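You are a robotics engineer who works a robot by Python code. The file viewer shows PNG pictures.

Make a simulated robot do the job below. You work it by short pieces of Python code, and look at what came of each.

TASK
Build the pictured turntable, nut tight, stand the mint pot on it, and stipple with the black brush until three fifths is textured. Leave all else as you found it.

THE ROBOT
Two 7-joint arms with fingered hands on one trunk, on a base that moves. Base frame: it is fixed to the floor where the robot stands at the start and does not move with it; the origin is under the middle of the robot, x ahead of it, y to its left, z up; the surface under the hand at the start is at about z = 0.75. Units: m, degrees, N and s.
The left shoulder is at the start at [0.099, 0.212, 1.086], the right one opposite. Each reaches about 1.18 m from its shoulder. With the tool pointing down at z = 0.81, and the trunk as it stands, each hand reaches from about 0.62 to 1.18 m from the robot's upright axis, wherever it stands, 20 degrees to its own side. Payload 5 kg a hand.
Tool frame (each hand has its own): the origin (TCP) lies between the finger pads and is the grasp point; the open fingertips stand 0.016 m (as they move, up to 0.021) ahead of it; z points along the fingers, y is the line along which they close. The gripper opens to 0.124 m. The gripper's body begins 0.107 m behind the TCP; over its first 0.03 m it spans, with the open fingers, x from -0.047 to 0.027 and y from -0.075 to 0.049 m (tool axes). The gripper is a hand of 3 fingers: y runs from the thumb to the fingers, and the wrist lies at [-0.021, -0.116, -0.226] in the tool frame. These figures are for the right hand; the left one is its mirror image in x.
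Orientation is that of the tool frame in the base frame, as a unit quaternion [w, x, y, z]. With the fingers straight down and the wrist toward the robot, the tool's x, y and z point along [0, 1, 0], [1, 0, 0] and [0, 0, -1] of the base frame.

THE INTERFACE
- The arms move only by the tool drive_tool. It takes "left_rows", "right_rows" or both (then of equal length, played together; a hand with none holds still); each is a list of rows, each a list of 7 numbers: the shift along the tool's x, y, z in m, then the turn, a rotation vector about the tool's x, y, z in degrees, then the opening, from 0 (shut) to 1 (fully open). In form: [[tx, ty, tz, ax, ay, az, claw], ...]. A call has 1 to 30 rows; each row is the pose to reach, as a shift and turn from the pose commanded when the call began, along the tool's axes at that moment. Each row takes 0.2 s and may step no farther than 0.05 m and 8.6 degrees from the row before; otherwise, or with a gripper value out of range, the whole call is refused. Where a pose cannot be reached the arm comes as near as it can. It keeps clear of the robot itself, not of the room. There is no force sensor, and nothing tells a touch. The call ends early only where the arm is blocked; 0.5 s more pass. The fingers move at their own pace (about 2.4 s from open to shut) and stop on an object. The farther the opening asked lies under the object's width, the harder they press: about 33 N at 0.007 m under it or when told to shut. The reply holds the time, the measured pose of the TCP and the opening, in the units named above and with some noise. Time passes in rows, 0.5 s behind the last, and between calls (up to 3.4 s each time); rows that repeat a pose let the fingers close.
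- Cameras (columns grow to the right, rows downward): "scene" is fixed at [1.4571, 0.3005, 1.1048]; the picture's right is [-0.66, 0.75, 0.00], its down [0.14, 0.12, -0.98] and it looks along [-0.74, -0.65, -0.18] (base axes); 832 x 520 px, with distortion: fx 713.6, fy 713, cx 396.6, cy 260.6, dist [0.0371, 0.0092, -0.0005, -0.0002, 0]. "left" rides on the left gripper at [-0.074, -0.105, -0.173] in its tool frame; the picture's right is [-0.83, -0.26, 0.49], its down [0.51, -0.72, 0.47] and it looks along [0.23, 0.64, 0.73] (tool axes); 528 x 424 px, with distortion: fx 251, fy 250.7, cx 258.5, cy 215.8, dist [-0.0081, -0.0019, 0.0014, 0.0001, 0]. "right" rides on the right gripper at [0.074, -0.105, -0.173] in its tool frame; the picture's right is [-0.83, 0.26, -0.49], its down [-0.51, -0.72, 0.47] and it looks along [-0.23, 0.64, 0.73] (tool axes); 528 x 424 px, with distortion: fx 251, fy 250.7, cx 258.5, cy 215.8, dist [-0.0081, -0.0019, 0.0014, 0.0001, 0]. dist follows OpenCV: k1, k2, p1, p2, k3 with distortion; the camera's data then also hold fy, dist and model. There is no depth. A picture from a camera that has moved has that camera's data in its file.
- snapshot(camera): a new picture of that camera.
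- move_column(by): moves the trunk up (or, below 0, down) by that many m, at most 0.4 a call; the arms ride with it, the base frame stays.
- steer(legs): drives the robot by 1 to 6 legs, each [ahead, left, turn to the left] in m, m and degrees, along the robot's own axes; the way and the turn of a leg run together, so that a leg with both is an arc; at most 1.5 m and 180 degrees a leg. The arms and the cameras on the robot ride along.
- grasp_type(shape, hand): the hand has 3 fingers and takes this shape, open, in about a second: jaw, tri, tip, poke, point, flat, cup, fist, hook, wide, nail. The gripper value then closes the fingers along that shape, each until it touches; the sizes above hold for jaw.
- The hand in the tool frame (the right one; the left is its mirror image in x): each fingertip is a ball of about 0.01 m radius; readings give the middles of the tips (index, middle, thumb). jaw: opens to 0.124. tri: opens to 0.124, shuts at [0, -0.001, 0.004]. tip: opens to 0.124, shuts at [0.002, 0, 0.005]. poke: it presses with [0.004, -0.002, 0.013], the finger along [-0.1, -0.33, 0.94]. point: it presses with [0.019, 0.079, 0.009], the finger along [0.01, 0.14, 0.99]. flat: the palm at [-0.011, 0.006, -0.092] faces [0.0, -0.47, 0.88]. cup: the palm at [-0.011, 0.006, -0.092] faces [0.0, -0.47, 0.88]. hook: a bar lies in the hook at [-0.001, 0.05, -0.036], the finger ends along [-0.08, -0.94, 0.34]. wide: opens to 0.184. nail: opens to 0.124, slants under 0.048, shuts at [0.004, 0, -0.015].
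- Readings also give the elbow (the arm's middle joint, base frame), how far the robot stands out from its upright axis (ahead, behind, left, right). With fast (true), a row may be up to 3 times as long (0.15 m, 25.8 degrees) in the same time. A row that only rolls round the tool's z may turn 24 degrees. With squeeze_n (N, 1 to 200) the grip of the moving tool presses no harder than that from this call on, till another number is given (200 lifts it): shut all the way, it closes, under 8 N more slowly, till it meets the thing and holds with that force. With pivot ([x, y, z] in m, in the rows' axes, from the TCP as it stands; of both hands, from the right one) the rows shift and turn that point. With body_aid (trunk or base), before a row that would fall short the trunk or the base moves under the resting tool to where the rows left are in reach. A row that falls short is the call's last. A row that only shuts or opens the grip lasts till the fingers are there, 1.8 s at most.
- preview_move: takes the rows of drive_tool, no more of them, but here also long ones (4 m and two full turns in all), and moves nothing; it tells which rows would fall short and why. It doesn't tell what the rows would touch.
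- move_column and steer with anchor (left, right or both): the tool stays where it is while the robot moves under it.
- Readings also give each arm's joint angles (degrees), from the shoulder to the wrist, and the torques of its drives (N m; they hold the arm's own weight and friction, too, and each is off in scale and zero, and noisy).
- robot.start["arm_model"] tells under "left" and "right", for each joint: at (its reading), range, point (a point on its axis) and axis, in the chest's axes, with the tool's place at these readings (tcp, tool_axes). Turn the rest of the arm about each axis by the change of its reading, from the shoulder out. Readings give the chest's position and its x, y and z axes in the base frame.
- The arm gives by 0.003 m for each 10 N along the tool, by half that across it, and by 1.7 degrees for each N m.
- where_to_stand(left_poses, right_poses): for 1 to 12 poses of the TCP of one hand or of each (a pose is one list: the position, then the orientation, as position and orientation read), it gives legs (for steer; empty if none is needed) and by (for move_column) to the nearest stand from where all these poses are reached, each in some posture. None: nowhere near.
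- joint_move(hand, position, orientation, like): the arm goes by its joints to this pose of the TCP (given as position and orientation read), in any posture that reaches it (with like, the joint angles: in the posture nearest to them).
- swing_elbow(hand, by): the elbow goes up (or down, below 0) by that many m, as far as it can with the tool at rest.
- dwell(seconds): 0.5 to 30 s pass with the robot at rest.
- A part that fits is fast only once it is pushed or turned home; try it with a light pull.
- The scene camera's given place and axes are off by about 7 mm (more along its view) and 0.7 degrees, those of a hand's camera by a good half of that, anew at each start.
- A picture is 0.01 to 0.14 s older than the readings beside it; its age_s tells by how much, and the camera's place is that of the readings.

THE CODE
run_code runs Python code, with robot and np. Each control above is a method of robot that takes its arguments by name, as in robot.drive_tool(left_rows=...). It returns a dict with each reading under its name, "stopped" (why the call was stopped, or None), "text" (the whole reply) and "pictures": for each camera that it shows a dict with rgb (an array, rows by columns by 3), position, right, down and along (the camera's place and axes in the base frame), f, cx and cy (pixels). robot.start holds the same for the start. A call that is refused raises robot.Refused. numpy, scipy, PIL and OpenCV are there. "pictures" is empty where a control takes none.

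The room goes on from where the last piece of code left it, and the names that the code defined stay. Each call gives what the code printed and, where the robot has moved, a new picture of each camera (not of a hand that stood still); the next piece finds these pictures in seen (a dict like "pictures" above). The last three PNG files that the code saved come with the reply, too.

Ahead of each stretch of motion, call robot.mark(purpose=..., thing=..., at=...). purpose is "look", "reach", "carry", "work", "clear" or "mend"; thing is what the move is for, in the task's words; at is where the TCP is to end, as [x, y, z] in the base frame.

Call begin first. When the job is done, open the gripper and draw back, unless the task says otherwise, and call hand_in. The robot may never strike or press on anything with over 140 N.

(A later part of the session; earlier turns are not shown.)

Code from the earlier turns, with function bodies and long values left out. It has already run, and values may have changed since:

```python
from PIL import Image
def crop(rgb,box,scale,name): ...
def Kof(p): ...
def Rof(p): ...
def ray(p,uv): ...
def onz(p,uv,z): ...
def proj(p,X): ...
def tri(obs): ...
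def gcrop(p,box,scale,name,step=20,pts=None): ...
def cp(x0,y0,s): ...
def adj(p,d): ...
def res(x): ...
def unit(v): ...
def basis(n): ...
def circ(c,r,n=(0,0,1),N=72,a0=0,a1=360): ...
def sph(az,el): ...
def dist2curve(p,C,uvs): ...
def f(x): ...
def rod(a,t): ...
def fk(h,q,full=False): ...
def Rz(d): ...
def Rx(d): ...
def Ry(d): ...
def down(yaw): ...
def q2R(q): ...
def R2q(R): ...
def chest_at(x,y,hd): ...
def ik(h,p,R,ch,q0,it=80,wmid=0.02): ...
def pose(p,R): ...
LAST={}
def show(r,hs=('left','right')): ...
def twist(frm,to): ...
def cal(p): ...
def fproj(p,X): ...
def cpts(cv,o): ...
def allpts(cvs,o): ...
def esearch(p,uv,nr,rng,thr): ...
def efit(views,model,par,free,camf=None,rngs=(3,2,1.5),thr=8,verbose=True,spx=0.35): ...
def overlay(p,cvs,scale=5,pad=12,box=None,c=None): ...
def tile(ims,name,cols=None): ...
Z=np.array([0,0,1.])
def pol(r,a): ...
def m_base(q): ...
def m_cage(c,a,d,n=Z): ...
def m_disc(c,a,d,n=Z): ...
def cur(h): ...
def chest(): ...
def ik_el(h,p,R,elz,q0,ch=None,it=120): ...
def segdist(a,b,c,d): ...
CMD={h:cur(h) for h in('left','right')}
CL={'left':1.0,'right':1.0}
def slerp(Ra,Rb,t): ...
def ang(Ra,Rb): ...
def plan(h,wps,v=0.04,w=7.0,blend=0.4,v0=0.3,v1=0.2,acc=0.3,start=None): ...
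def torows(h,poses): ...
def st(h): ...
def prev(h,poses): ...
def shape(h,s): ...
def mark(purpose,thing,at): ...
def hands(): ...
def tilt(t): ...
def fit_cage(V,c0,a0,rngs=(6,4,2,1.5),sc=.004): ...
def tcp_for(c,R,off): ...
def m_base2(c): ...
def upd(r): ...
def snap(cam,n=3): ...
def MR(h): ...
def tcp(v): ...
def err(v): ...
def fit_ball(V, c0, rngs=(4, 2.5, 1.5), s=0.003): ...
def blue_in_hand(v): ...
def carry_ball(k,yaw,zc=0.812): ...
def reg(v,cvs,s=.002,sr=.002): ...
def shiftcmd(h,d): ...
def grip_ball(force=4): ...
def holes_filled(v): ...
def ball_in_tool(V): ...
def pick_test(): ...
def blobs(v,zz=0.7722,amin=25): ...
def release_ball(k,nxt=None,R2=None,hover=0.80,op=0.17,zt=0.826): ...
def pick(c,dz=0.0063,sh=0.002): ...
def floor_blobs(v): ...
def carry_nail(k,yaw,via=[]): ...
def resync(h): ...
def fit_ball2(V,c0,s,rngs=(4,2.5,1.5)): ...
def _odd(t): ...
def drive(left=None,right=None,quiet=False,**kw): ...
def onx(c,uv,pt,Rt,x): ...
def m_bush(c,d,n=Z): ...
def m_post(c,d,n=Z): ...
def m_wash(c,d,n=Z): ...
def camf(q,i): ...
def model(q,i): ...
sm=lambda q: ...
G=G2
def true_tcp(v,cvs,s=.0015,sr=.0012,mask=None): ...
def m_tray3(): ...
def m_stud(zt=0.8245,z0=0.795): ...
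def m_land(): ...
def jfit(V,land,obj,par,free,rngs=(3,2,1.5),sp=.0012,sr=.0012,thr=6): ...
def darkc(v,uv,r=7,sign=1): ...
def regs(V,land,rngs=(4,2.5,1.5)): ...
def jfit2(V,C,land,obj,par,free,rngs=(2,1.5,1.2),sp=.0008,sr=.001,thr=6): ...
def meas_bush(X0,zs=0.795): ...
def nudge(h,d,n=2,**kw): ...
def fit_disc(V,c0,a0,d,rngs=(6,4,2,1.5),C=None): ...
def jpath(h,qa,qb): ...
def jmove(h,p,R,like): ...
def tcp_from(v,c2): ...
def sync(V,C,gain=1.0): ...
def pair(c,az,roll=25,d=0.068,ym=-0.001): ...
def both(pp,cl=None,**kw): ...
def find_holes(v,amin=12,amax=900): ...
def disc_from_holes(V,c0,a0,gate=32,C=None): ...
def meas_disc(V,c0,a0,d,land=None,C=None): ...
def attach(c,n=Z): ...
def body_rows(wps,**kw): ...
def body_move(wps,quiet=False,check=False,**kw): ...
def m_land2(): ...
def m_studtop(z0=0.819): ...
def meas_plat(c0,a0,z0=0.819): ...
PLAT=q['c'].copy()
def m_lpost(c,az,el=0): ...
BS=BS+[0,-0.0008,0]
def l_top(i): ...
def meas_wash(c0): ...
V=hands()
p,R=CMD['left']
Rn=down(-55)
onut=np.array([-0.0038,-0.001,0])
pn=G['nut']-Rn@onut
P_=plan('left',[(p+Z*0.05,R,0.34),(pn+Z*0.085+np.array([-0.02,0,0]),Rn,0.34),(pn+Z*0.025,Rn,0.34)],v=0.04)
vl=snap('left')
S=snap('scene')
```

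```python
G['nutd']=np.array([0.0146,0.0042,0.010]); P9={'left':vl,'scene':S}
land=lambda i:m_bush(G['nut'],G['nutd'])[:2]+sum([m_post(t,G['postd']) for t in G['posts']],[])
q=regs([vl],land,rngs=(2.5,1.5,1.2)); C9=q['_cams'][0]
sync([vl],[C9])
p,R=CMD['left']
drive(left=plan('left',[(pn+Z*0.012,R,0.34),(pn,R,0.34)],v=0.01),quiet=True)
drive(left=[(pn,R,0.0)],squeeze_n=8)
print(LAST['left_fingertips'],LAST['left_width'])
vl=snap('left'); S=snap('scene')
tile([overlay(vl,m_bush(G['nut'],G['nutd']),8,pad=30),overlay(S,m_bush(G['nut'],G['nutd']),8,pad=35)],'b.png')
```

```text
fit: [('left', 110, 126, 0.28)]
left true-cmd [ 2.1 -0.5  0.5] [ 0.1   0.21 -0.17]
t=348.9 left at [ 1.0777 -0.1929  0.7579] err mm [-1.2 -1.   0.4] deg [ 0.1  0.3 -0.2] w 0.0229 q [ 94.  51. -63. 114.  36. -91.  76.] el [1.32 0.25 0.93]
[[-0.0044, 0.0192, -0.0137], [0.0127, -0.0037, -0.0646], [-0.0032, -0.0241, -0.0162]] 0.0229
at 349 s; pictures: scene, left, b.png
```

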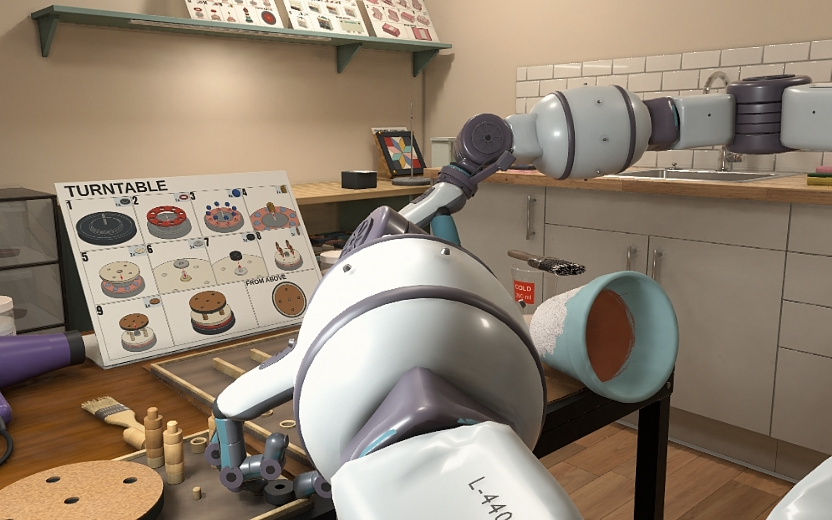

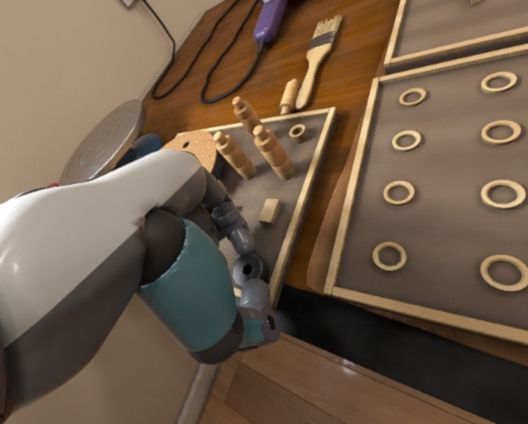

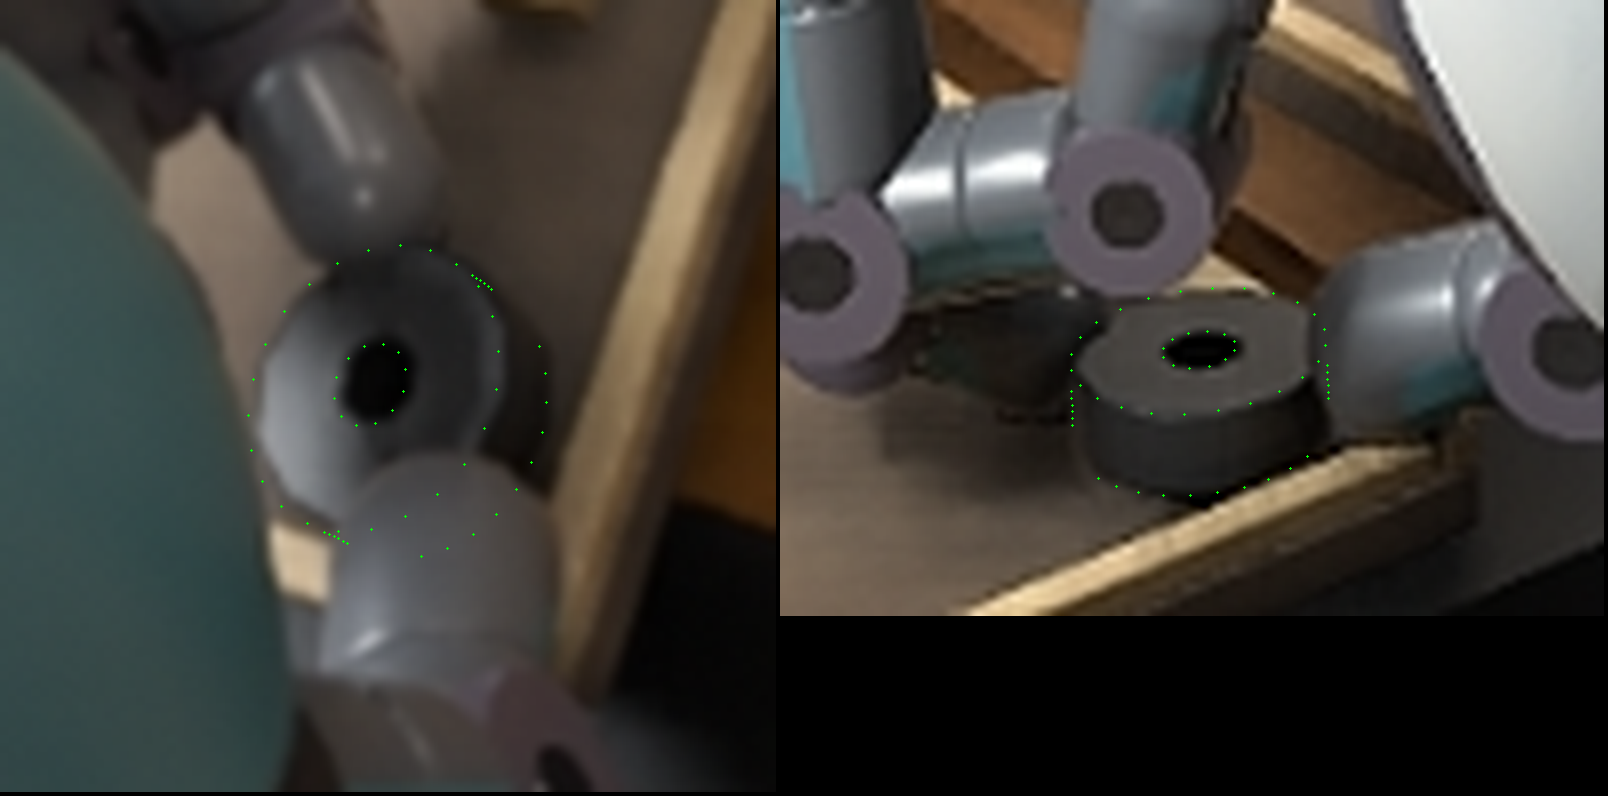

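```python
p,R=CMD['left']
onut=np.array([-0.0038,-0.002,-0.0137])
def nutpose(z,yaw,d=(0,0)):
    R=down(yaw); return (np.array([BS[0]+d[0],BS[1]+d[1],z])-R@onut,R,CL['left'])
for y0 in (10,-10,-25):
    P_=plan('left',[(p+Z*0.09,R,0),nutpose(0.875,y0),nutpose(0.845,y0)]+[nutpose(0.83,y) for y in np.arange(y0-30,-200,-30)],v=0.04,w=20)
    print(y0,len(P_)); prev('left',P_)
```

```text
10 22
every row is in reach
left fingertips at the last pose, as now bent (base frame): [[0.765, -0.251, 0.83], [0.792, -0.264, 0.881], [0.809, -0.245, 0.832]]
-10 22
every row is in reach
left fingertips at the last pose, as now bent (base frame): [[0.766, -0.243, 0.83], [0.786, -0.265, 0.881], [0.809, -0.253, 0.832]]
-25 20
every row is in reach
left fingertips at the last pose, as now bent (base frame): [[0.765, -0.249, 0.83], [0.79, -0.265, 0.881], [0.809, -0.247, 0.832]]
at 349 s; pictures: scene
```

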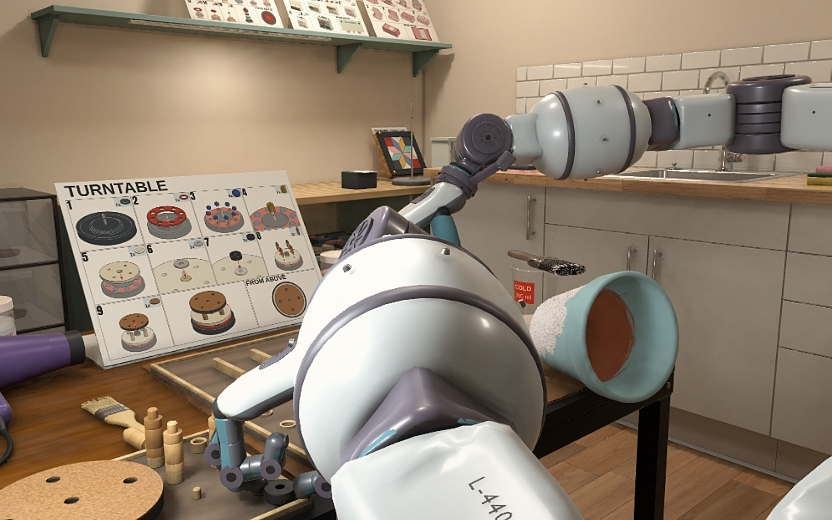

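```python
p,R=CMD['left']
mark('carry','nut',nutpose(0.845,-5)[0])
PL=plan('left',[(p+Z*0.03,R,0)],v=0.008,v1=1.0)
PL+=plan('left',[(p+Z*0.10+np.array([-0.03,0,0]),R,0),nutpose(0.885,-5),nutpose(0.845,-5)],v=0.035,start=PL[-1])
pr,Rr=CMD['right']
PR=plan('right',[(pr+np.array([-0.035,-0.025,0.015]),Rr,1.0)],v=0.008)
drive(left=PL,right=PR)
print(LAST['left_fingertips'],LAST['left_width'])
V=hands()
cn=CMD['left'][0]+CMD['left'][1]@onut
tile([overlay(v,m_bush(cn,G['nutd'])+m_studtop(0.812)+m_wash(BS+Z*0.8094,G['washd'])[:1],10,pad=20) for v in V],'b.png')
Image.fromarray(np.hstack([V[0]['rgb'],V[1]['rgb']])).resize((1584,636),Image.LANCZOS).save('a.png')
```

```text
t=353.2 left at [ 0.7891 -0.2436  0.8307] err mm [-1.9  0.8 -0.6] deg [ 0.2  0.1 -0.1] w 0.0224 q [ 136.    9. -106.   89.   82. -108.  149.] el [ 1.05 -0.    1.16]
t=353.2 right at [ 0.6251 -0.393   0.8636] err mm [ 0.1  2.  -1.4] deg [0.1 0.2 0. ] w 0.1234 q [131.  52. -98.  83. 113. -52. -16.] el [ 0.22 -0.03  1.11]
[[-0.0044, 0.0192, -0.0137], [0.0128, -0.002, -0.0714], [-0.0032, -0.0241, -0.0162]] 0.0224
at 353 s; pictures: scene, right, left, b.png, a.png
```

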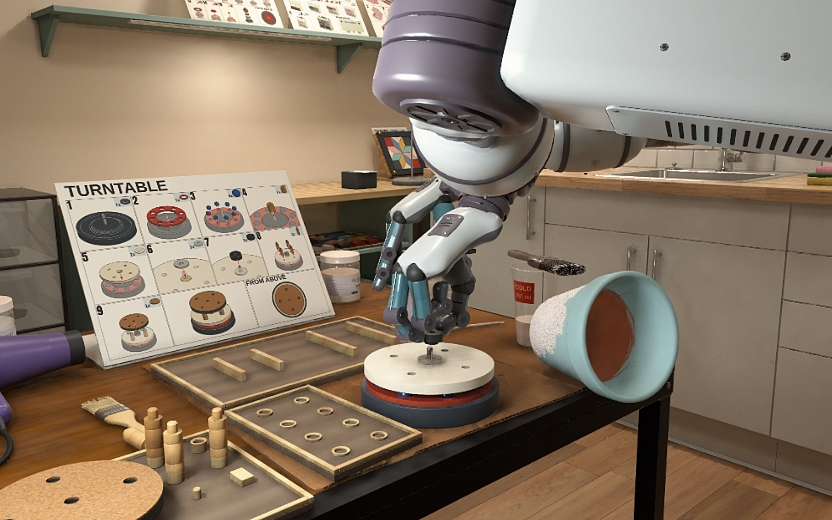

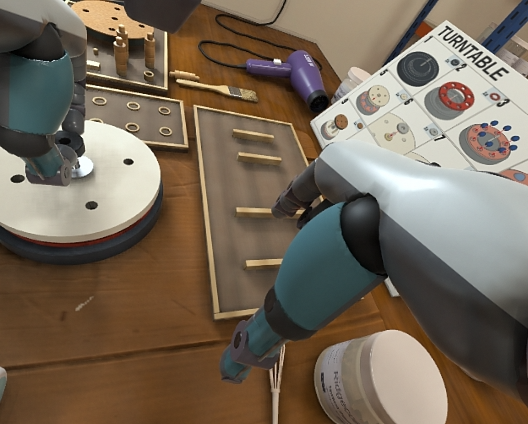

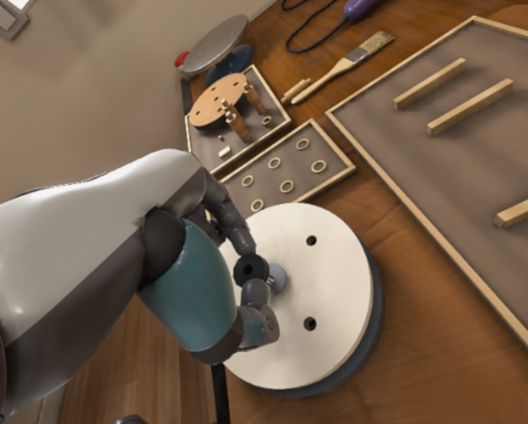

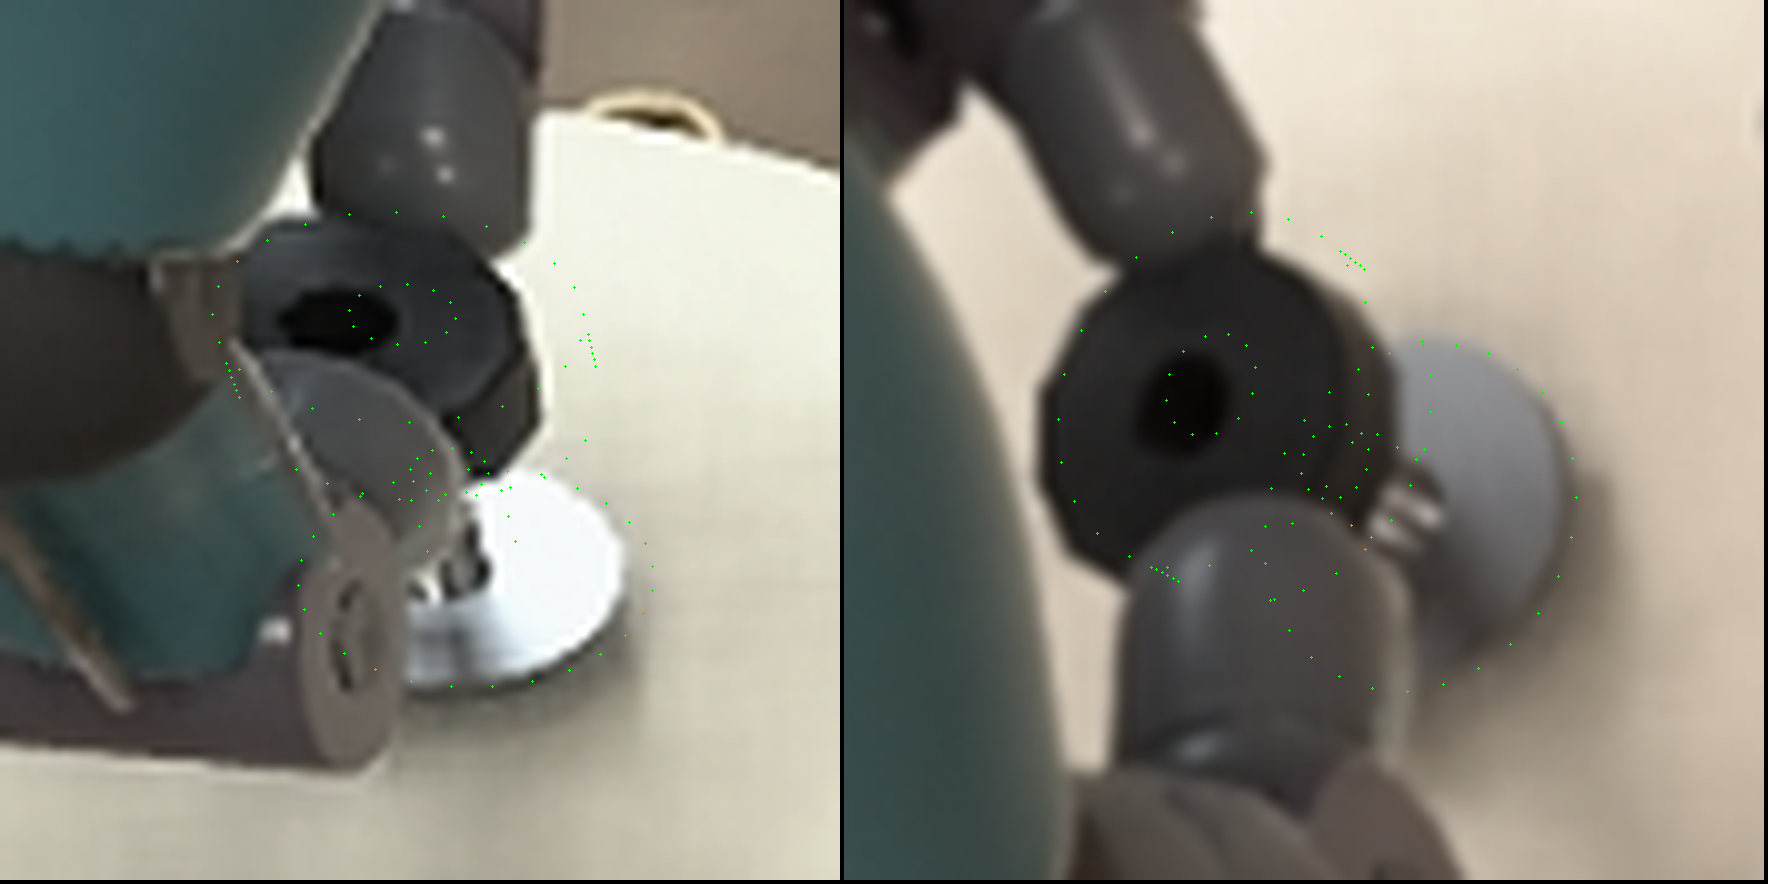

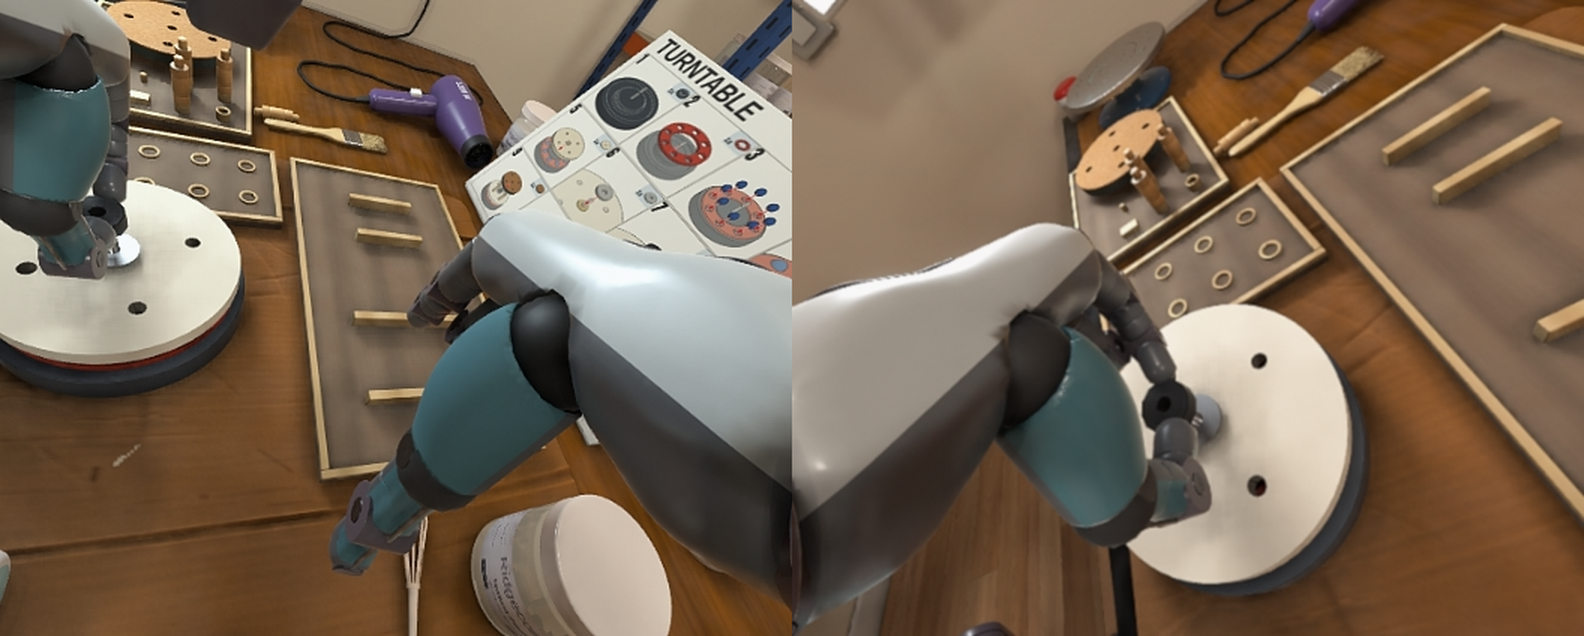

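```python
G['nutd']=np.array([0.0142,0.0040,0.010])
def l_top2(i): return [('c',BS+Z*0.8094,Z,0.0157,'all',30),('c',PLAT,Z,0.082,(95,265),40),('c',PLAT-Z*0.0119,Z,0.082,'near',30),('l',BS+Z*0.811,BS+Z*0.822,0.0039,5)]+m_land2()
def meas_nut(c0,scene=True,name='b.png'):
    V=hands()+([snap('scene')] if scene else [])
    q0=regs(V,l_top2,rngs=(3,2,1.5))
    q=jfit2(V,q0['_cams'],l_top2,lambda q,i:m_bush(q['c'],G['nutd'],tilt(q['t'])),dict(c=c0,t=[0,0]),dict(c=.003,t=.05),rngs=(3,2,1.5,1.2))
    n=tilt(q['t'])
    print('nut top-axis',((q['c']-BS)*1000).round(1),'bottom',((q['c']-n*0.01-BS)*1000).round(1),'tilt',np.degrees(q['t']).round(1),q['_sd']['c'])
    tile([overlay(v,m_bush(q['c'],G['nutd'],n)+l_top2(0)[:1]+m_studtop(0.812),620,pad=12,c=c) for v,c in zip(V,q['_cams'])],name)
    return q,V
q,V=meas_nut(cn+np.array([-0.002,0.003,0]))
```

```text
fit: [('right', 130, 174, 0.28), ('left', 119, 174, 0.29), ('scene', 156, 174, 0.25)]
fit: [('right', 159, 232, 0.26), ('left', 153, 232, 0.29), ('scene', 183, 232, 0.2)]
nut top-axis [ -1.    2.2 844.5] bottom [ -0.6   2.3 834.6] tilt [-2.6 -0.7] [0.0002 0.0002 0.0002]
at 353 s; pictures: b.png
```

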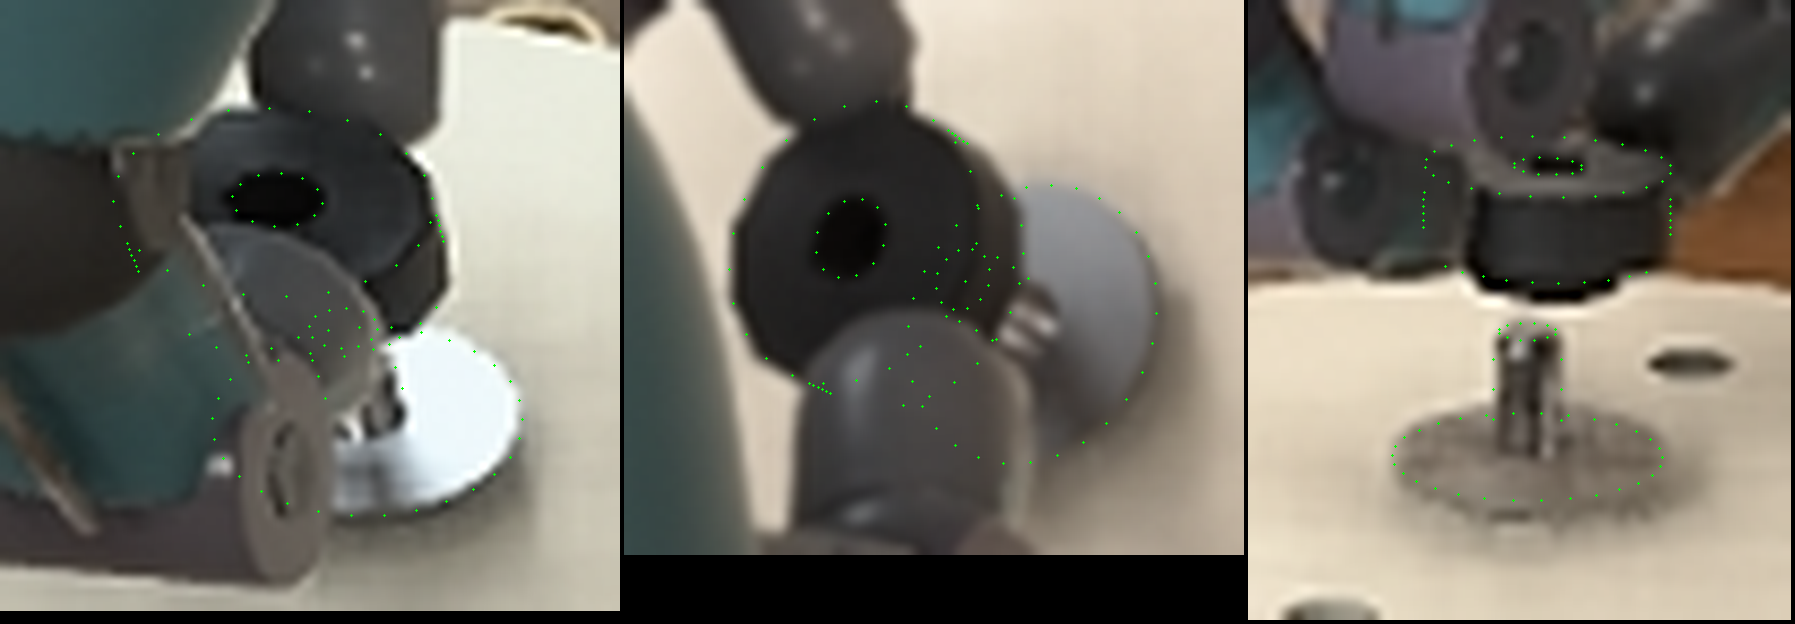

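```python
S=snap('scene',6)
im=(255*(S['rgb']/255.)**0.55).astype(np.uint8)
gcrop(im,(405,322,455,368),22,'a.png',step=0,pts=fproj(q['_cams'][2],allpts(m_bush(q['c'],G['nutd'],tilt(q['t']))+m_studtop(0.812),S['position'])[0]))
im=(255*(P9['scene']['rgb']/255.)**0.55).astype(np.uint8)
gcrop(im,(255,472,305,512),22,'b.png',step=0)
```

```text
at 353 s; pictures: a.png, b.png
```

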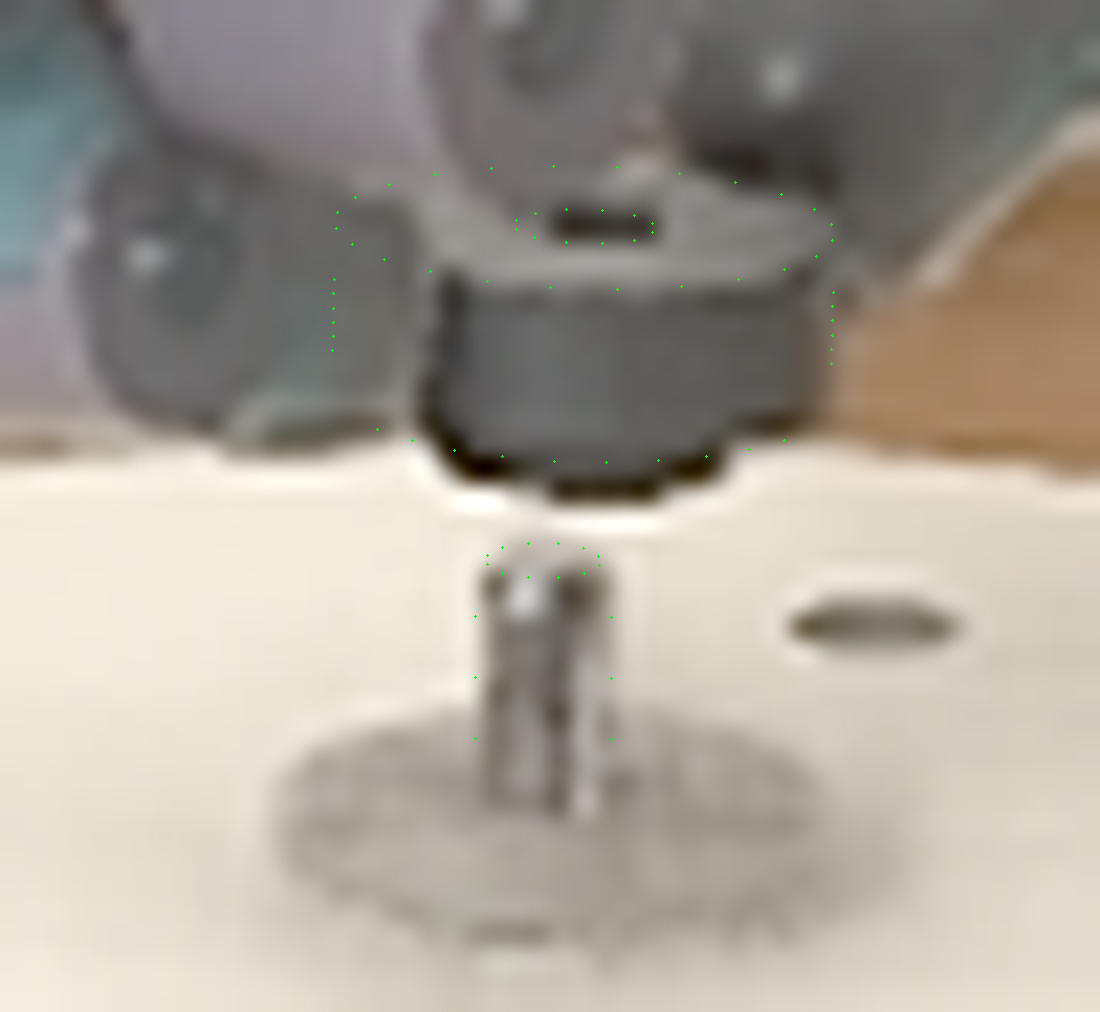

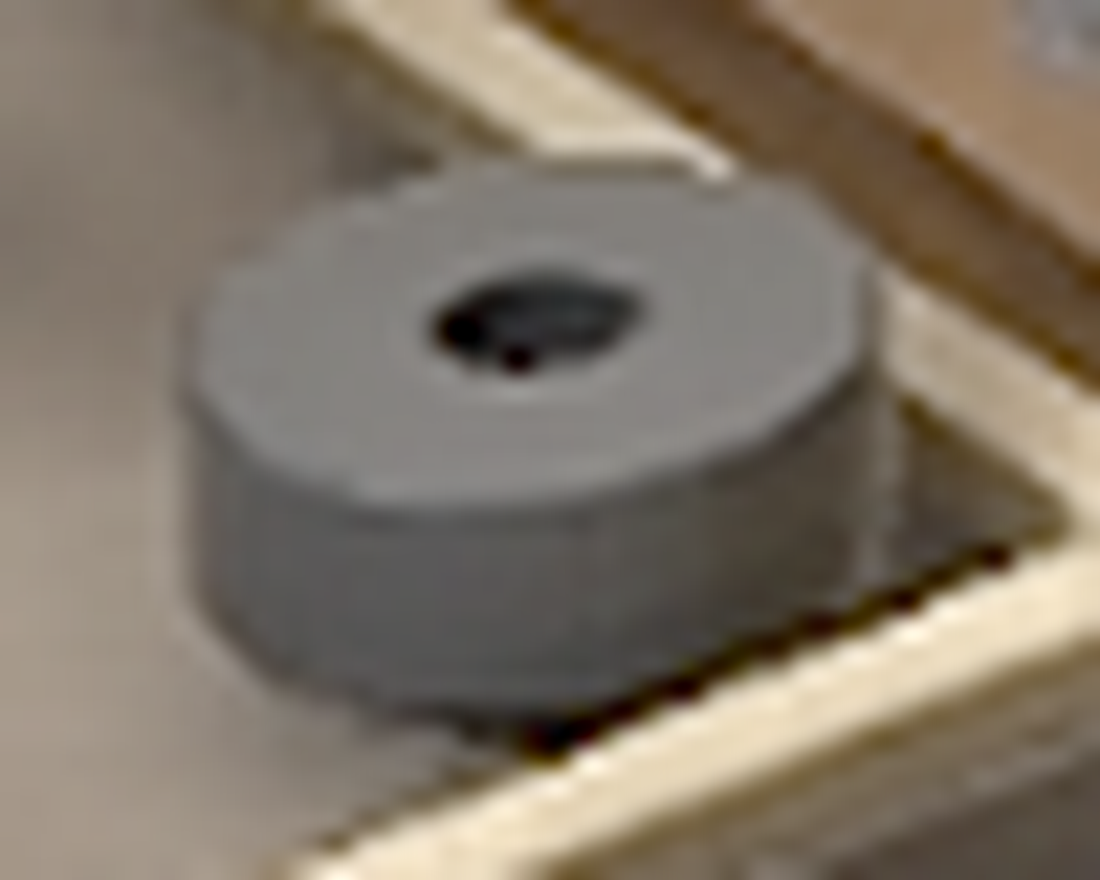

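```python
nudge('left',(0.0007,-0.0023,-0.0045),2)
q,V=meas_nut(BS+Z*0.840)
```

```text
fit: [('right', 121, 174, 0.28), ('left', 103, 174, 0.3), ('scene', 151, 174, 0.26)]
fit: [('right', 150, 232, 0.22), ('left', 139, 232, 0.3), ('scene', 186, 232, 0.26)]
nut top-axis [  0.4  -2.  841.8] bottom [  0.7  -1.8 831.8] tilt [-1.5 -0.9] [0.0002 0.0002 0.0002]
at 354 s; pictures: scene, left, b.png
```

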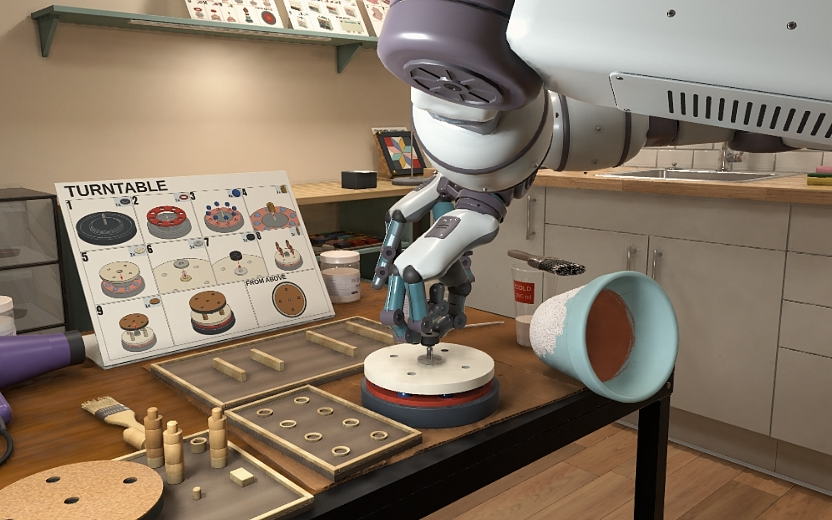

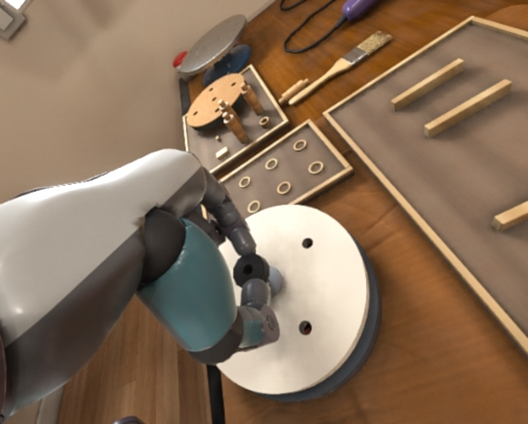

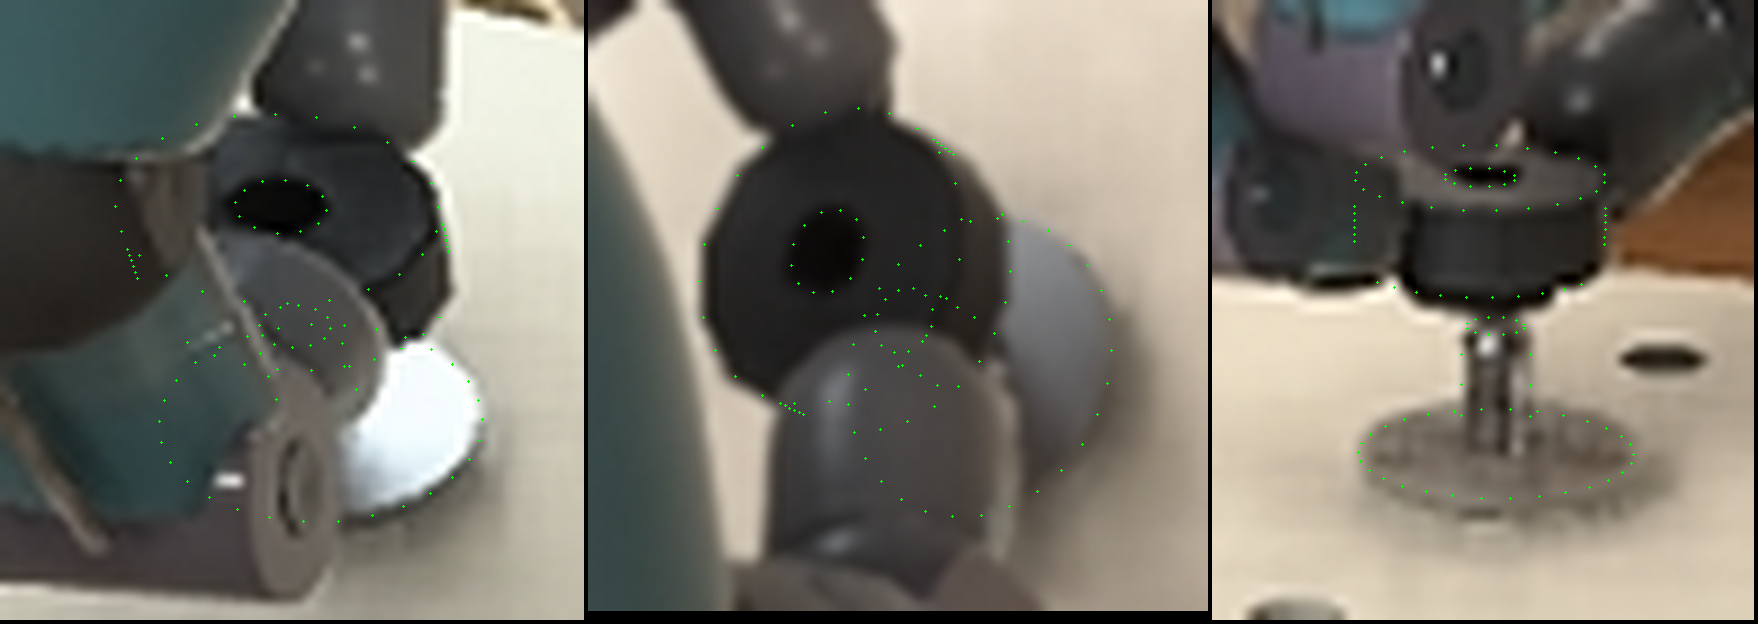

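```python
nudge('left',(-0.0005,0.0012,-0.002),2)
q,V=meas_nut(BS+Z*0.8395)
```

```text
fit: [('right', 123, 174, 0.25), ('left', 106, 174, 0.29), ('scene', 152, 174, 0.25)]
fit: [('right', 144, 232, 0.22), ('left', 143, 232, 0.25), ('scene', 187, 232, 0.26)]
nut top-axis [ -0.6   0.1 836.7] bottom [ -0.3   0.3 826.7] tilt [-1.7 -1. ] [0.0002 0.0002 0.0002]
at 355 s; pictures: scene, left, b.png
```

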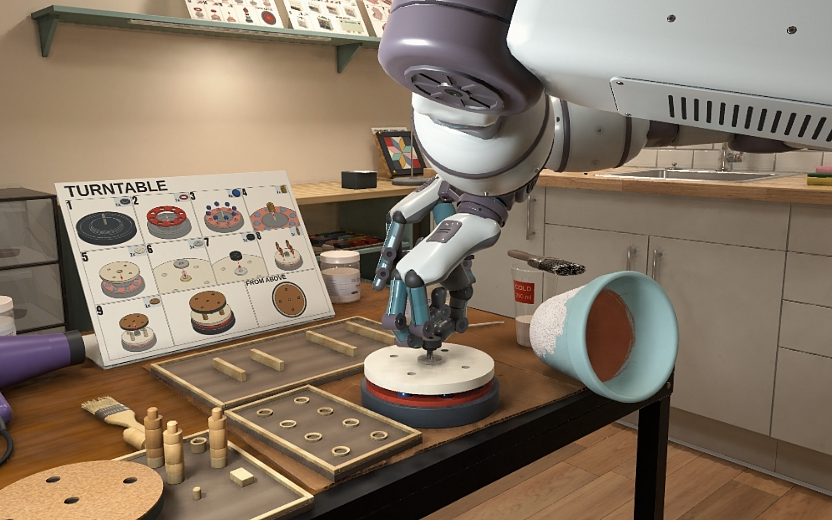

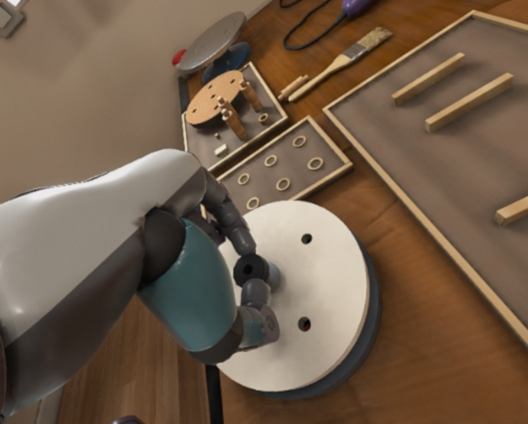

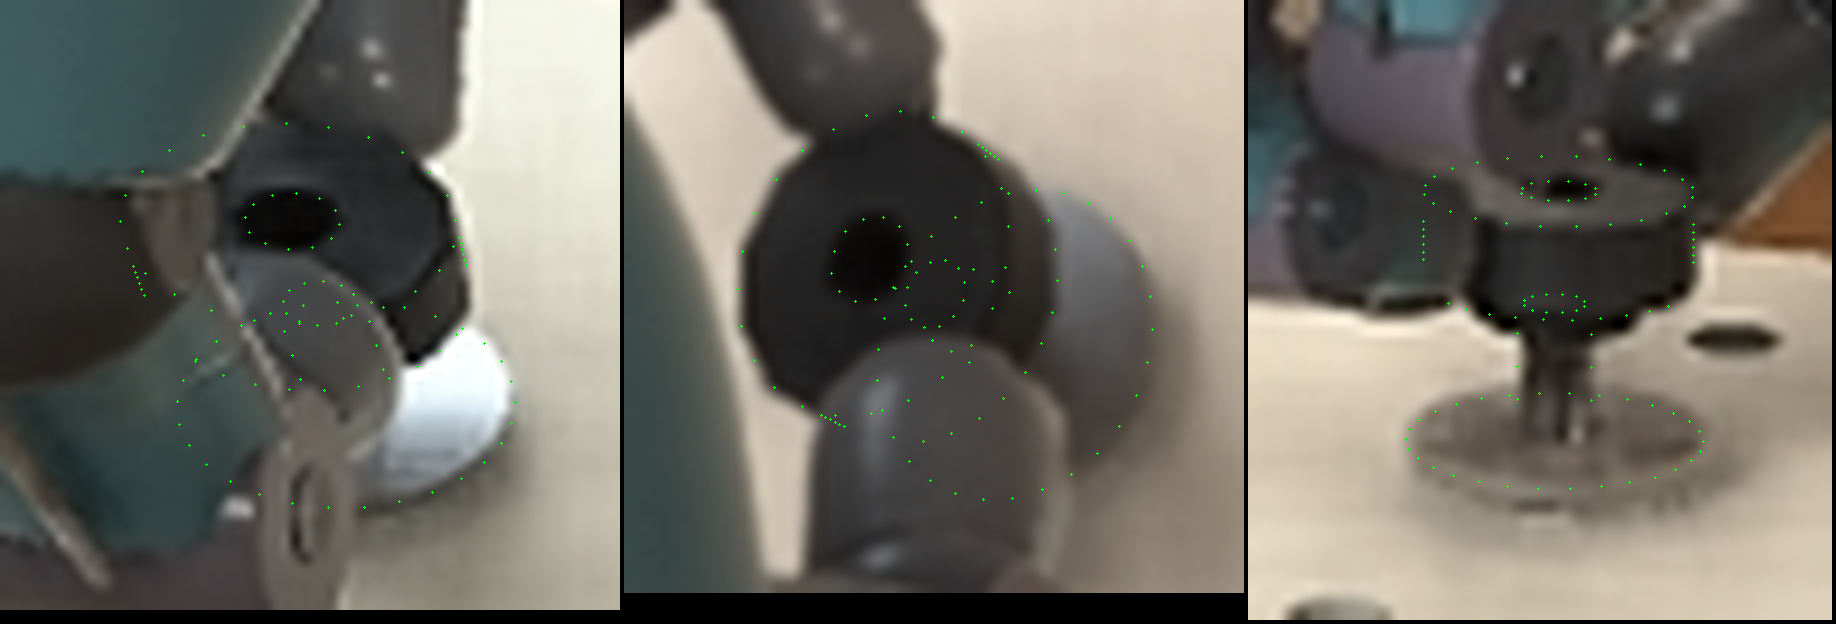

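```python
mark('work','nut',CMD['left'][0]-Z*0.012)
nudge('left',(0.0002,-0.0001,-0.0035),2)
q,V=meas_nut(BS+Z*0.834)
def nut_in_tool(q,V):
    X,R=tcp_from(V[1],q['_cams'][1]); o=R.T@(q['c']-X); print('nut in tool',(o*1000).round(1),'tcp true-cmd',((X-CMD['left'][0])*1000).round(1)); return o,X
o,X=nut_in_tool(q,V); print(LAST['left_fingertips'],LAST['left_width'])
```

```text
fit: [('right', 117, 174, 0.24), ('left', 106, 174, 0.33), ('scene', 155, 174, 0.24)]
fit: [('right', 144, 232, 0.22), ('left', 142, 232, 0.27), ('scene', 188, 232, 0.26)]
nut top-axis [ -0.3   0.3 834.8] bottom [  0.1   0.5 824.8] tilt [-2.6 -0.8] [0.0002 0.0002 0.0002]
nut in tool [ -2.4  -2.1 -12.6] tcp true-cmd [-0.8  0.1  0.9]
[[-0.0044, 0.0192, -0.0137], [0.0128, -0.002, -0.0714], [-0.0032, -0.0241, -0.0162]] 0.0224
at 355 s; pictures: scene, b.png
```

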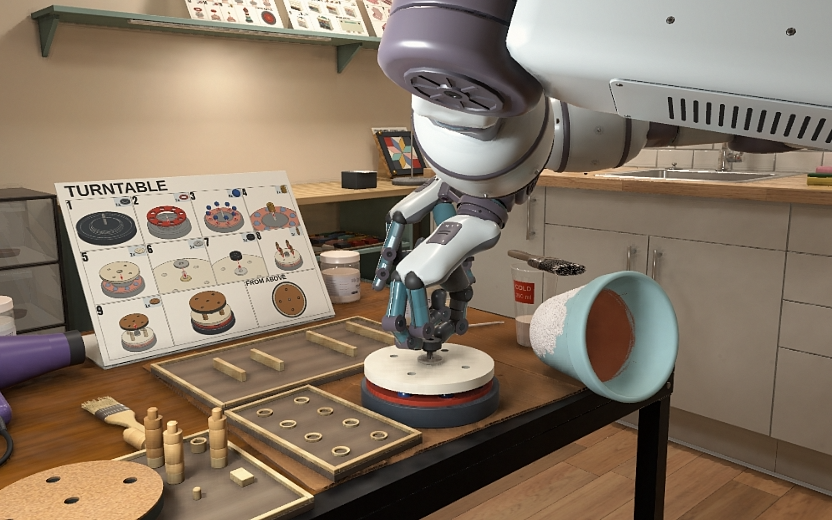

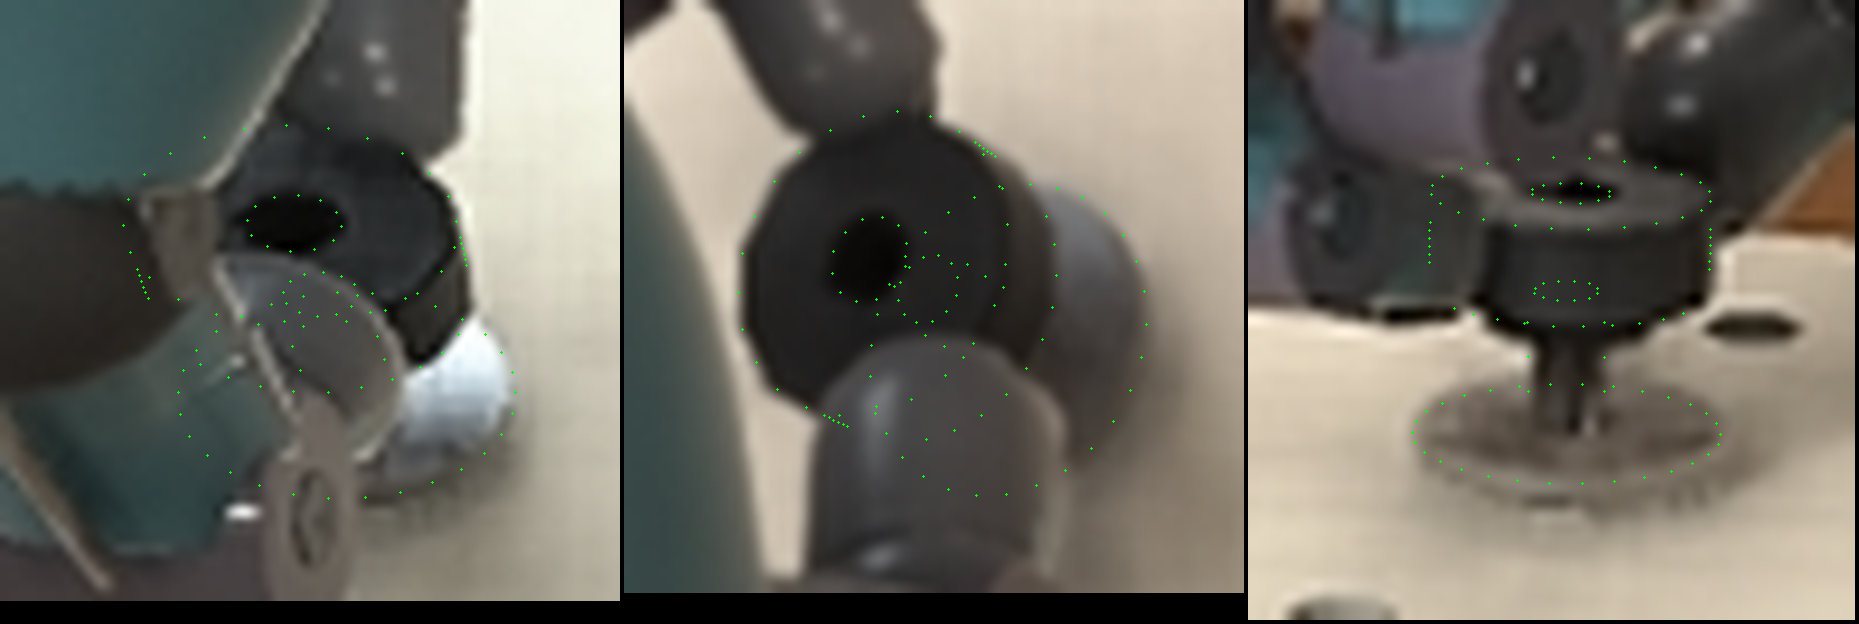

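```python
tq0=np.array(LAST['left_torques']) if 'left_torques' in LAST else None
print([k for k in LAST if k.startswith('left')])
nudge('left',(0,0,-0.003),2)
q,V=meas_nut(BS+Z*0.833); o,X=nut_in_tool(q,V); print(LAST['left_fingertips'],LAST['left_width'])
```

```text
['left_position', 'left_orientation', 'left_width', 'left_shape', 'left_fingertips', 'left_joint angles', 'left_joint torques', 'left_elbow', "left joints allow a turn about the tool's z of", 'left hand out of reach, approached as far as the arm can']
fit: [('right', 116, 174, 0.23), ('left', 100, 174, 0.35), ('scene', 154, 174, 0.27)]
fit: [('right', 148, 232, 0.21), ('left', 141, 232, 0.3), ('scene', 188, 232, 0.28)]
nut top-axis [ -0.3   0.3 831. ] bottom [ -0.1   0.2 821. ] tilt [-1.1  0.3] [0.0002 0.0002 0.0002]
nut in tool [ -2.4  -2.2 -13.1] tcp true-cmd [-0.6  0.1 -0.4]
[[-0.0044, 0.0192, -0.0137], [0.0128, -0.002, -0.0714], [-0.0032, -0.0241, -0.0162]] 0.0224
at 356 s; pictures: scene, left, b.png
```

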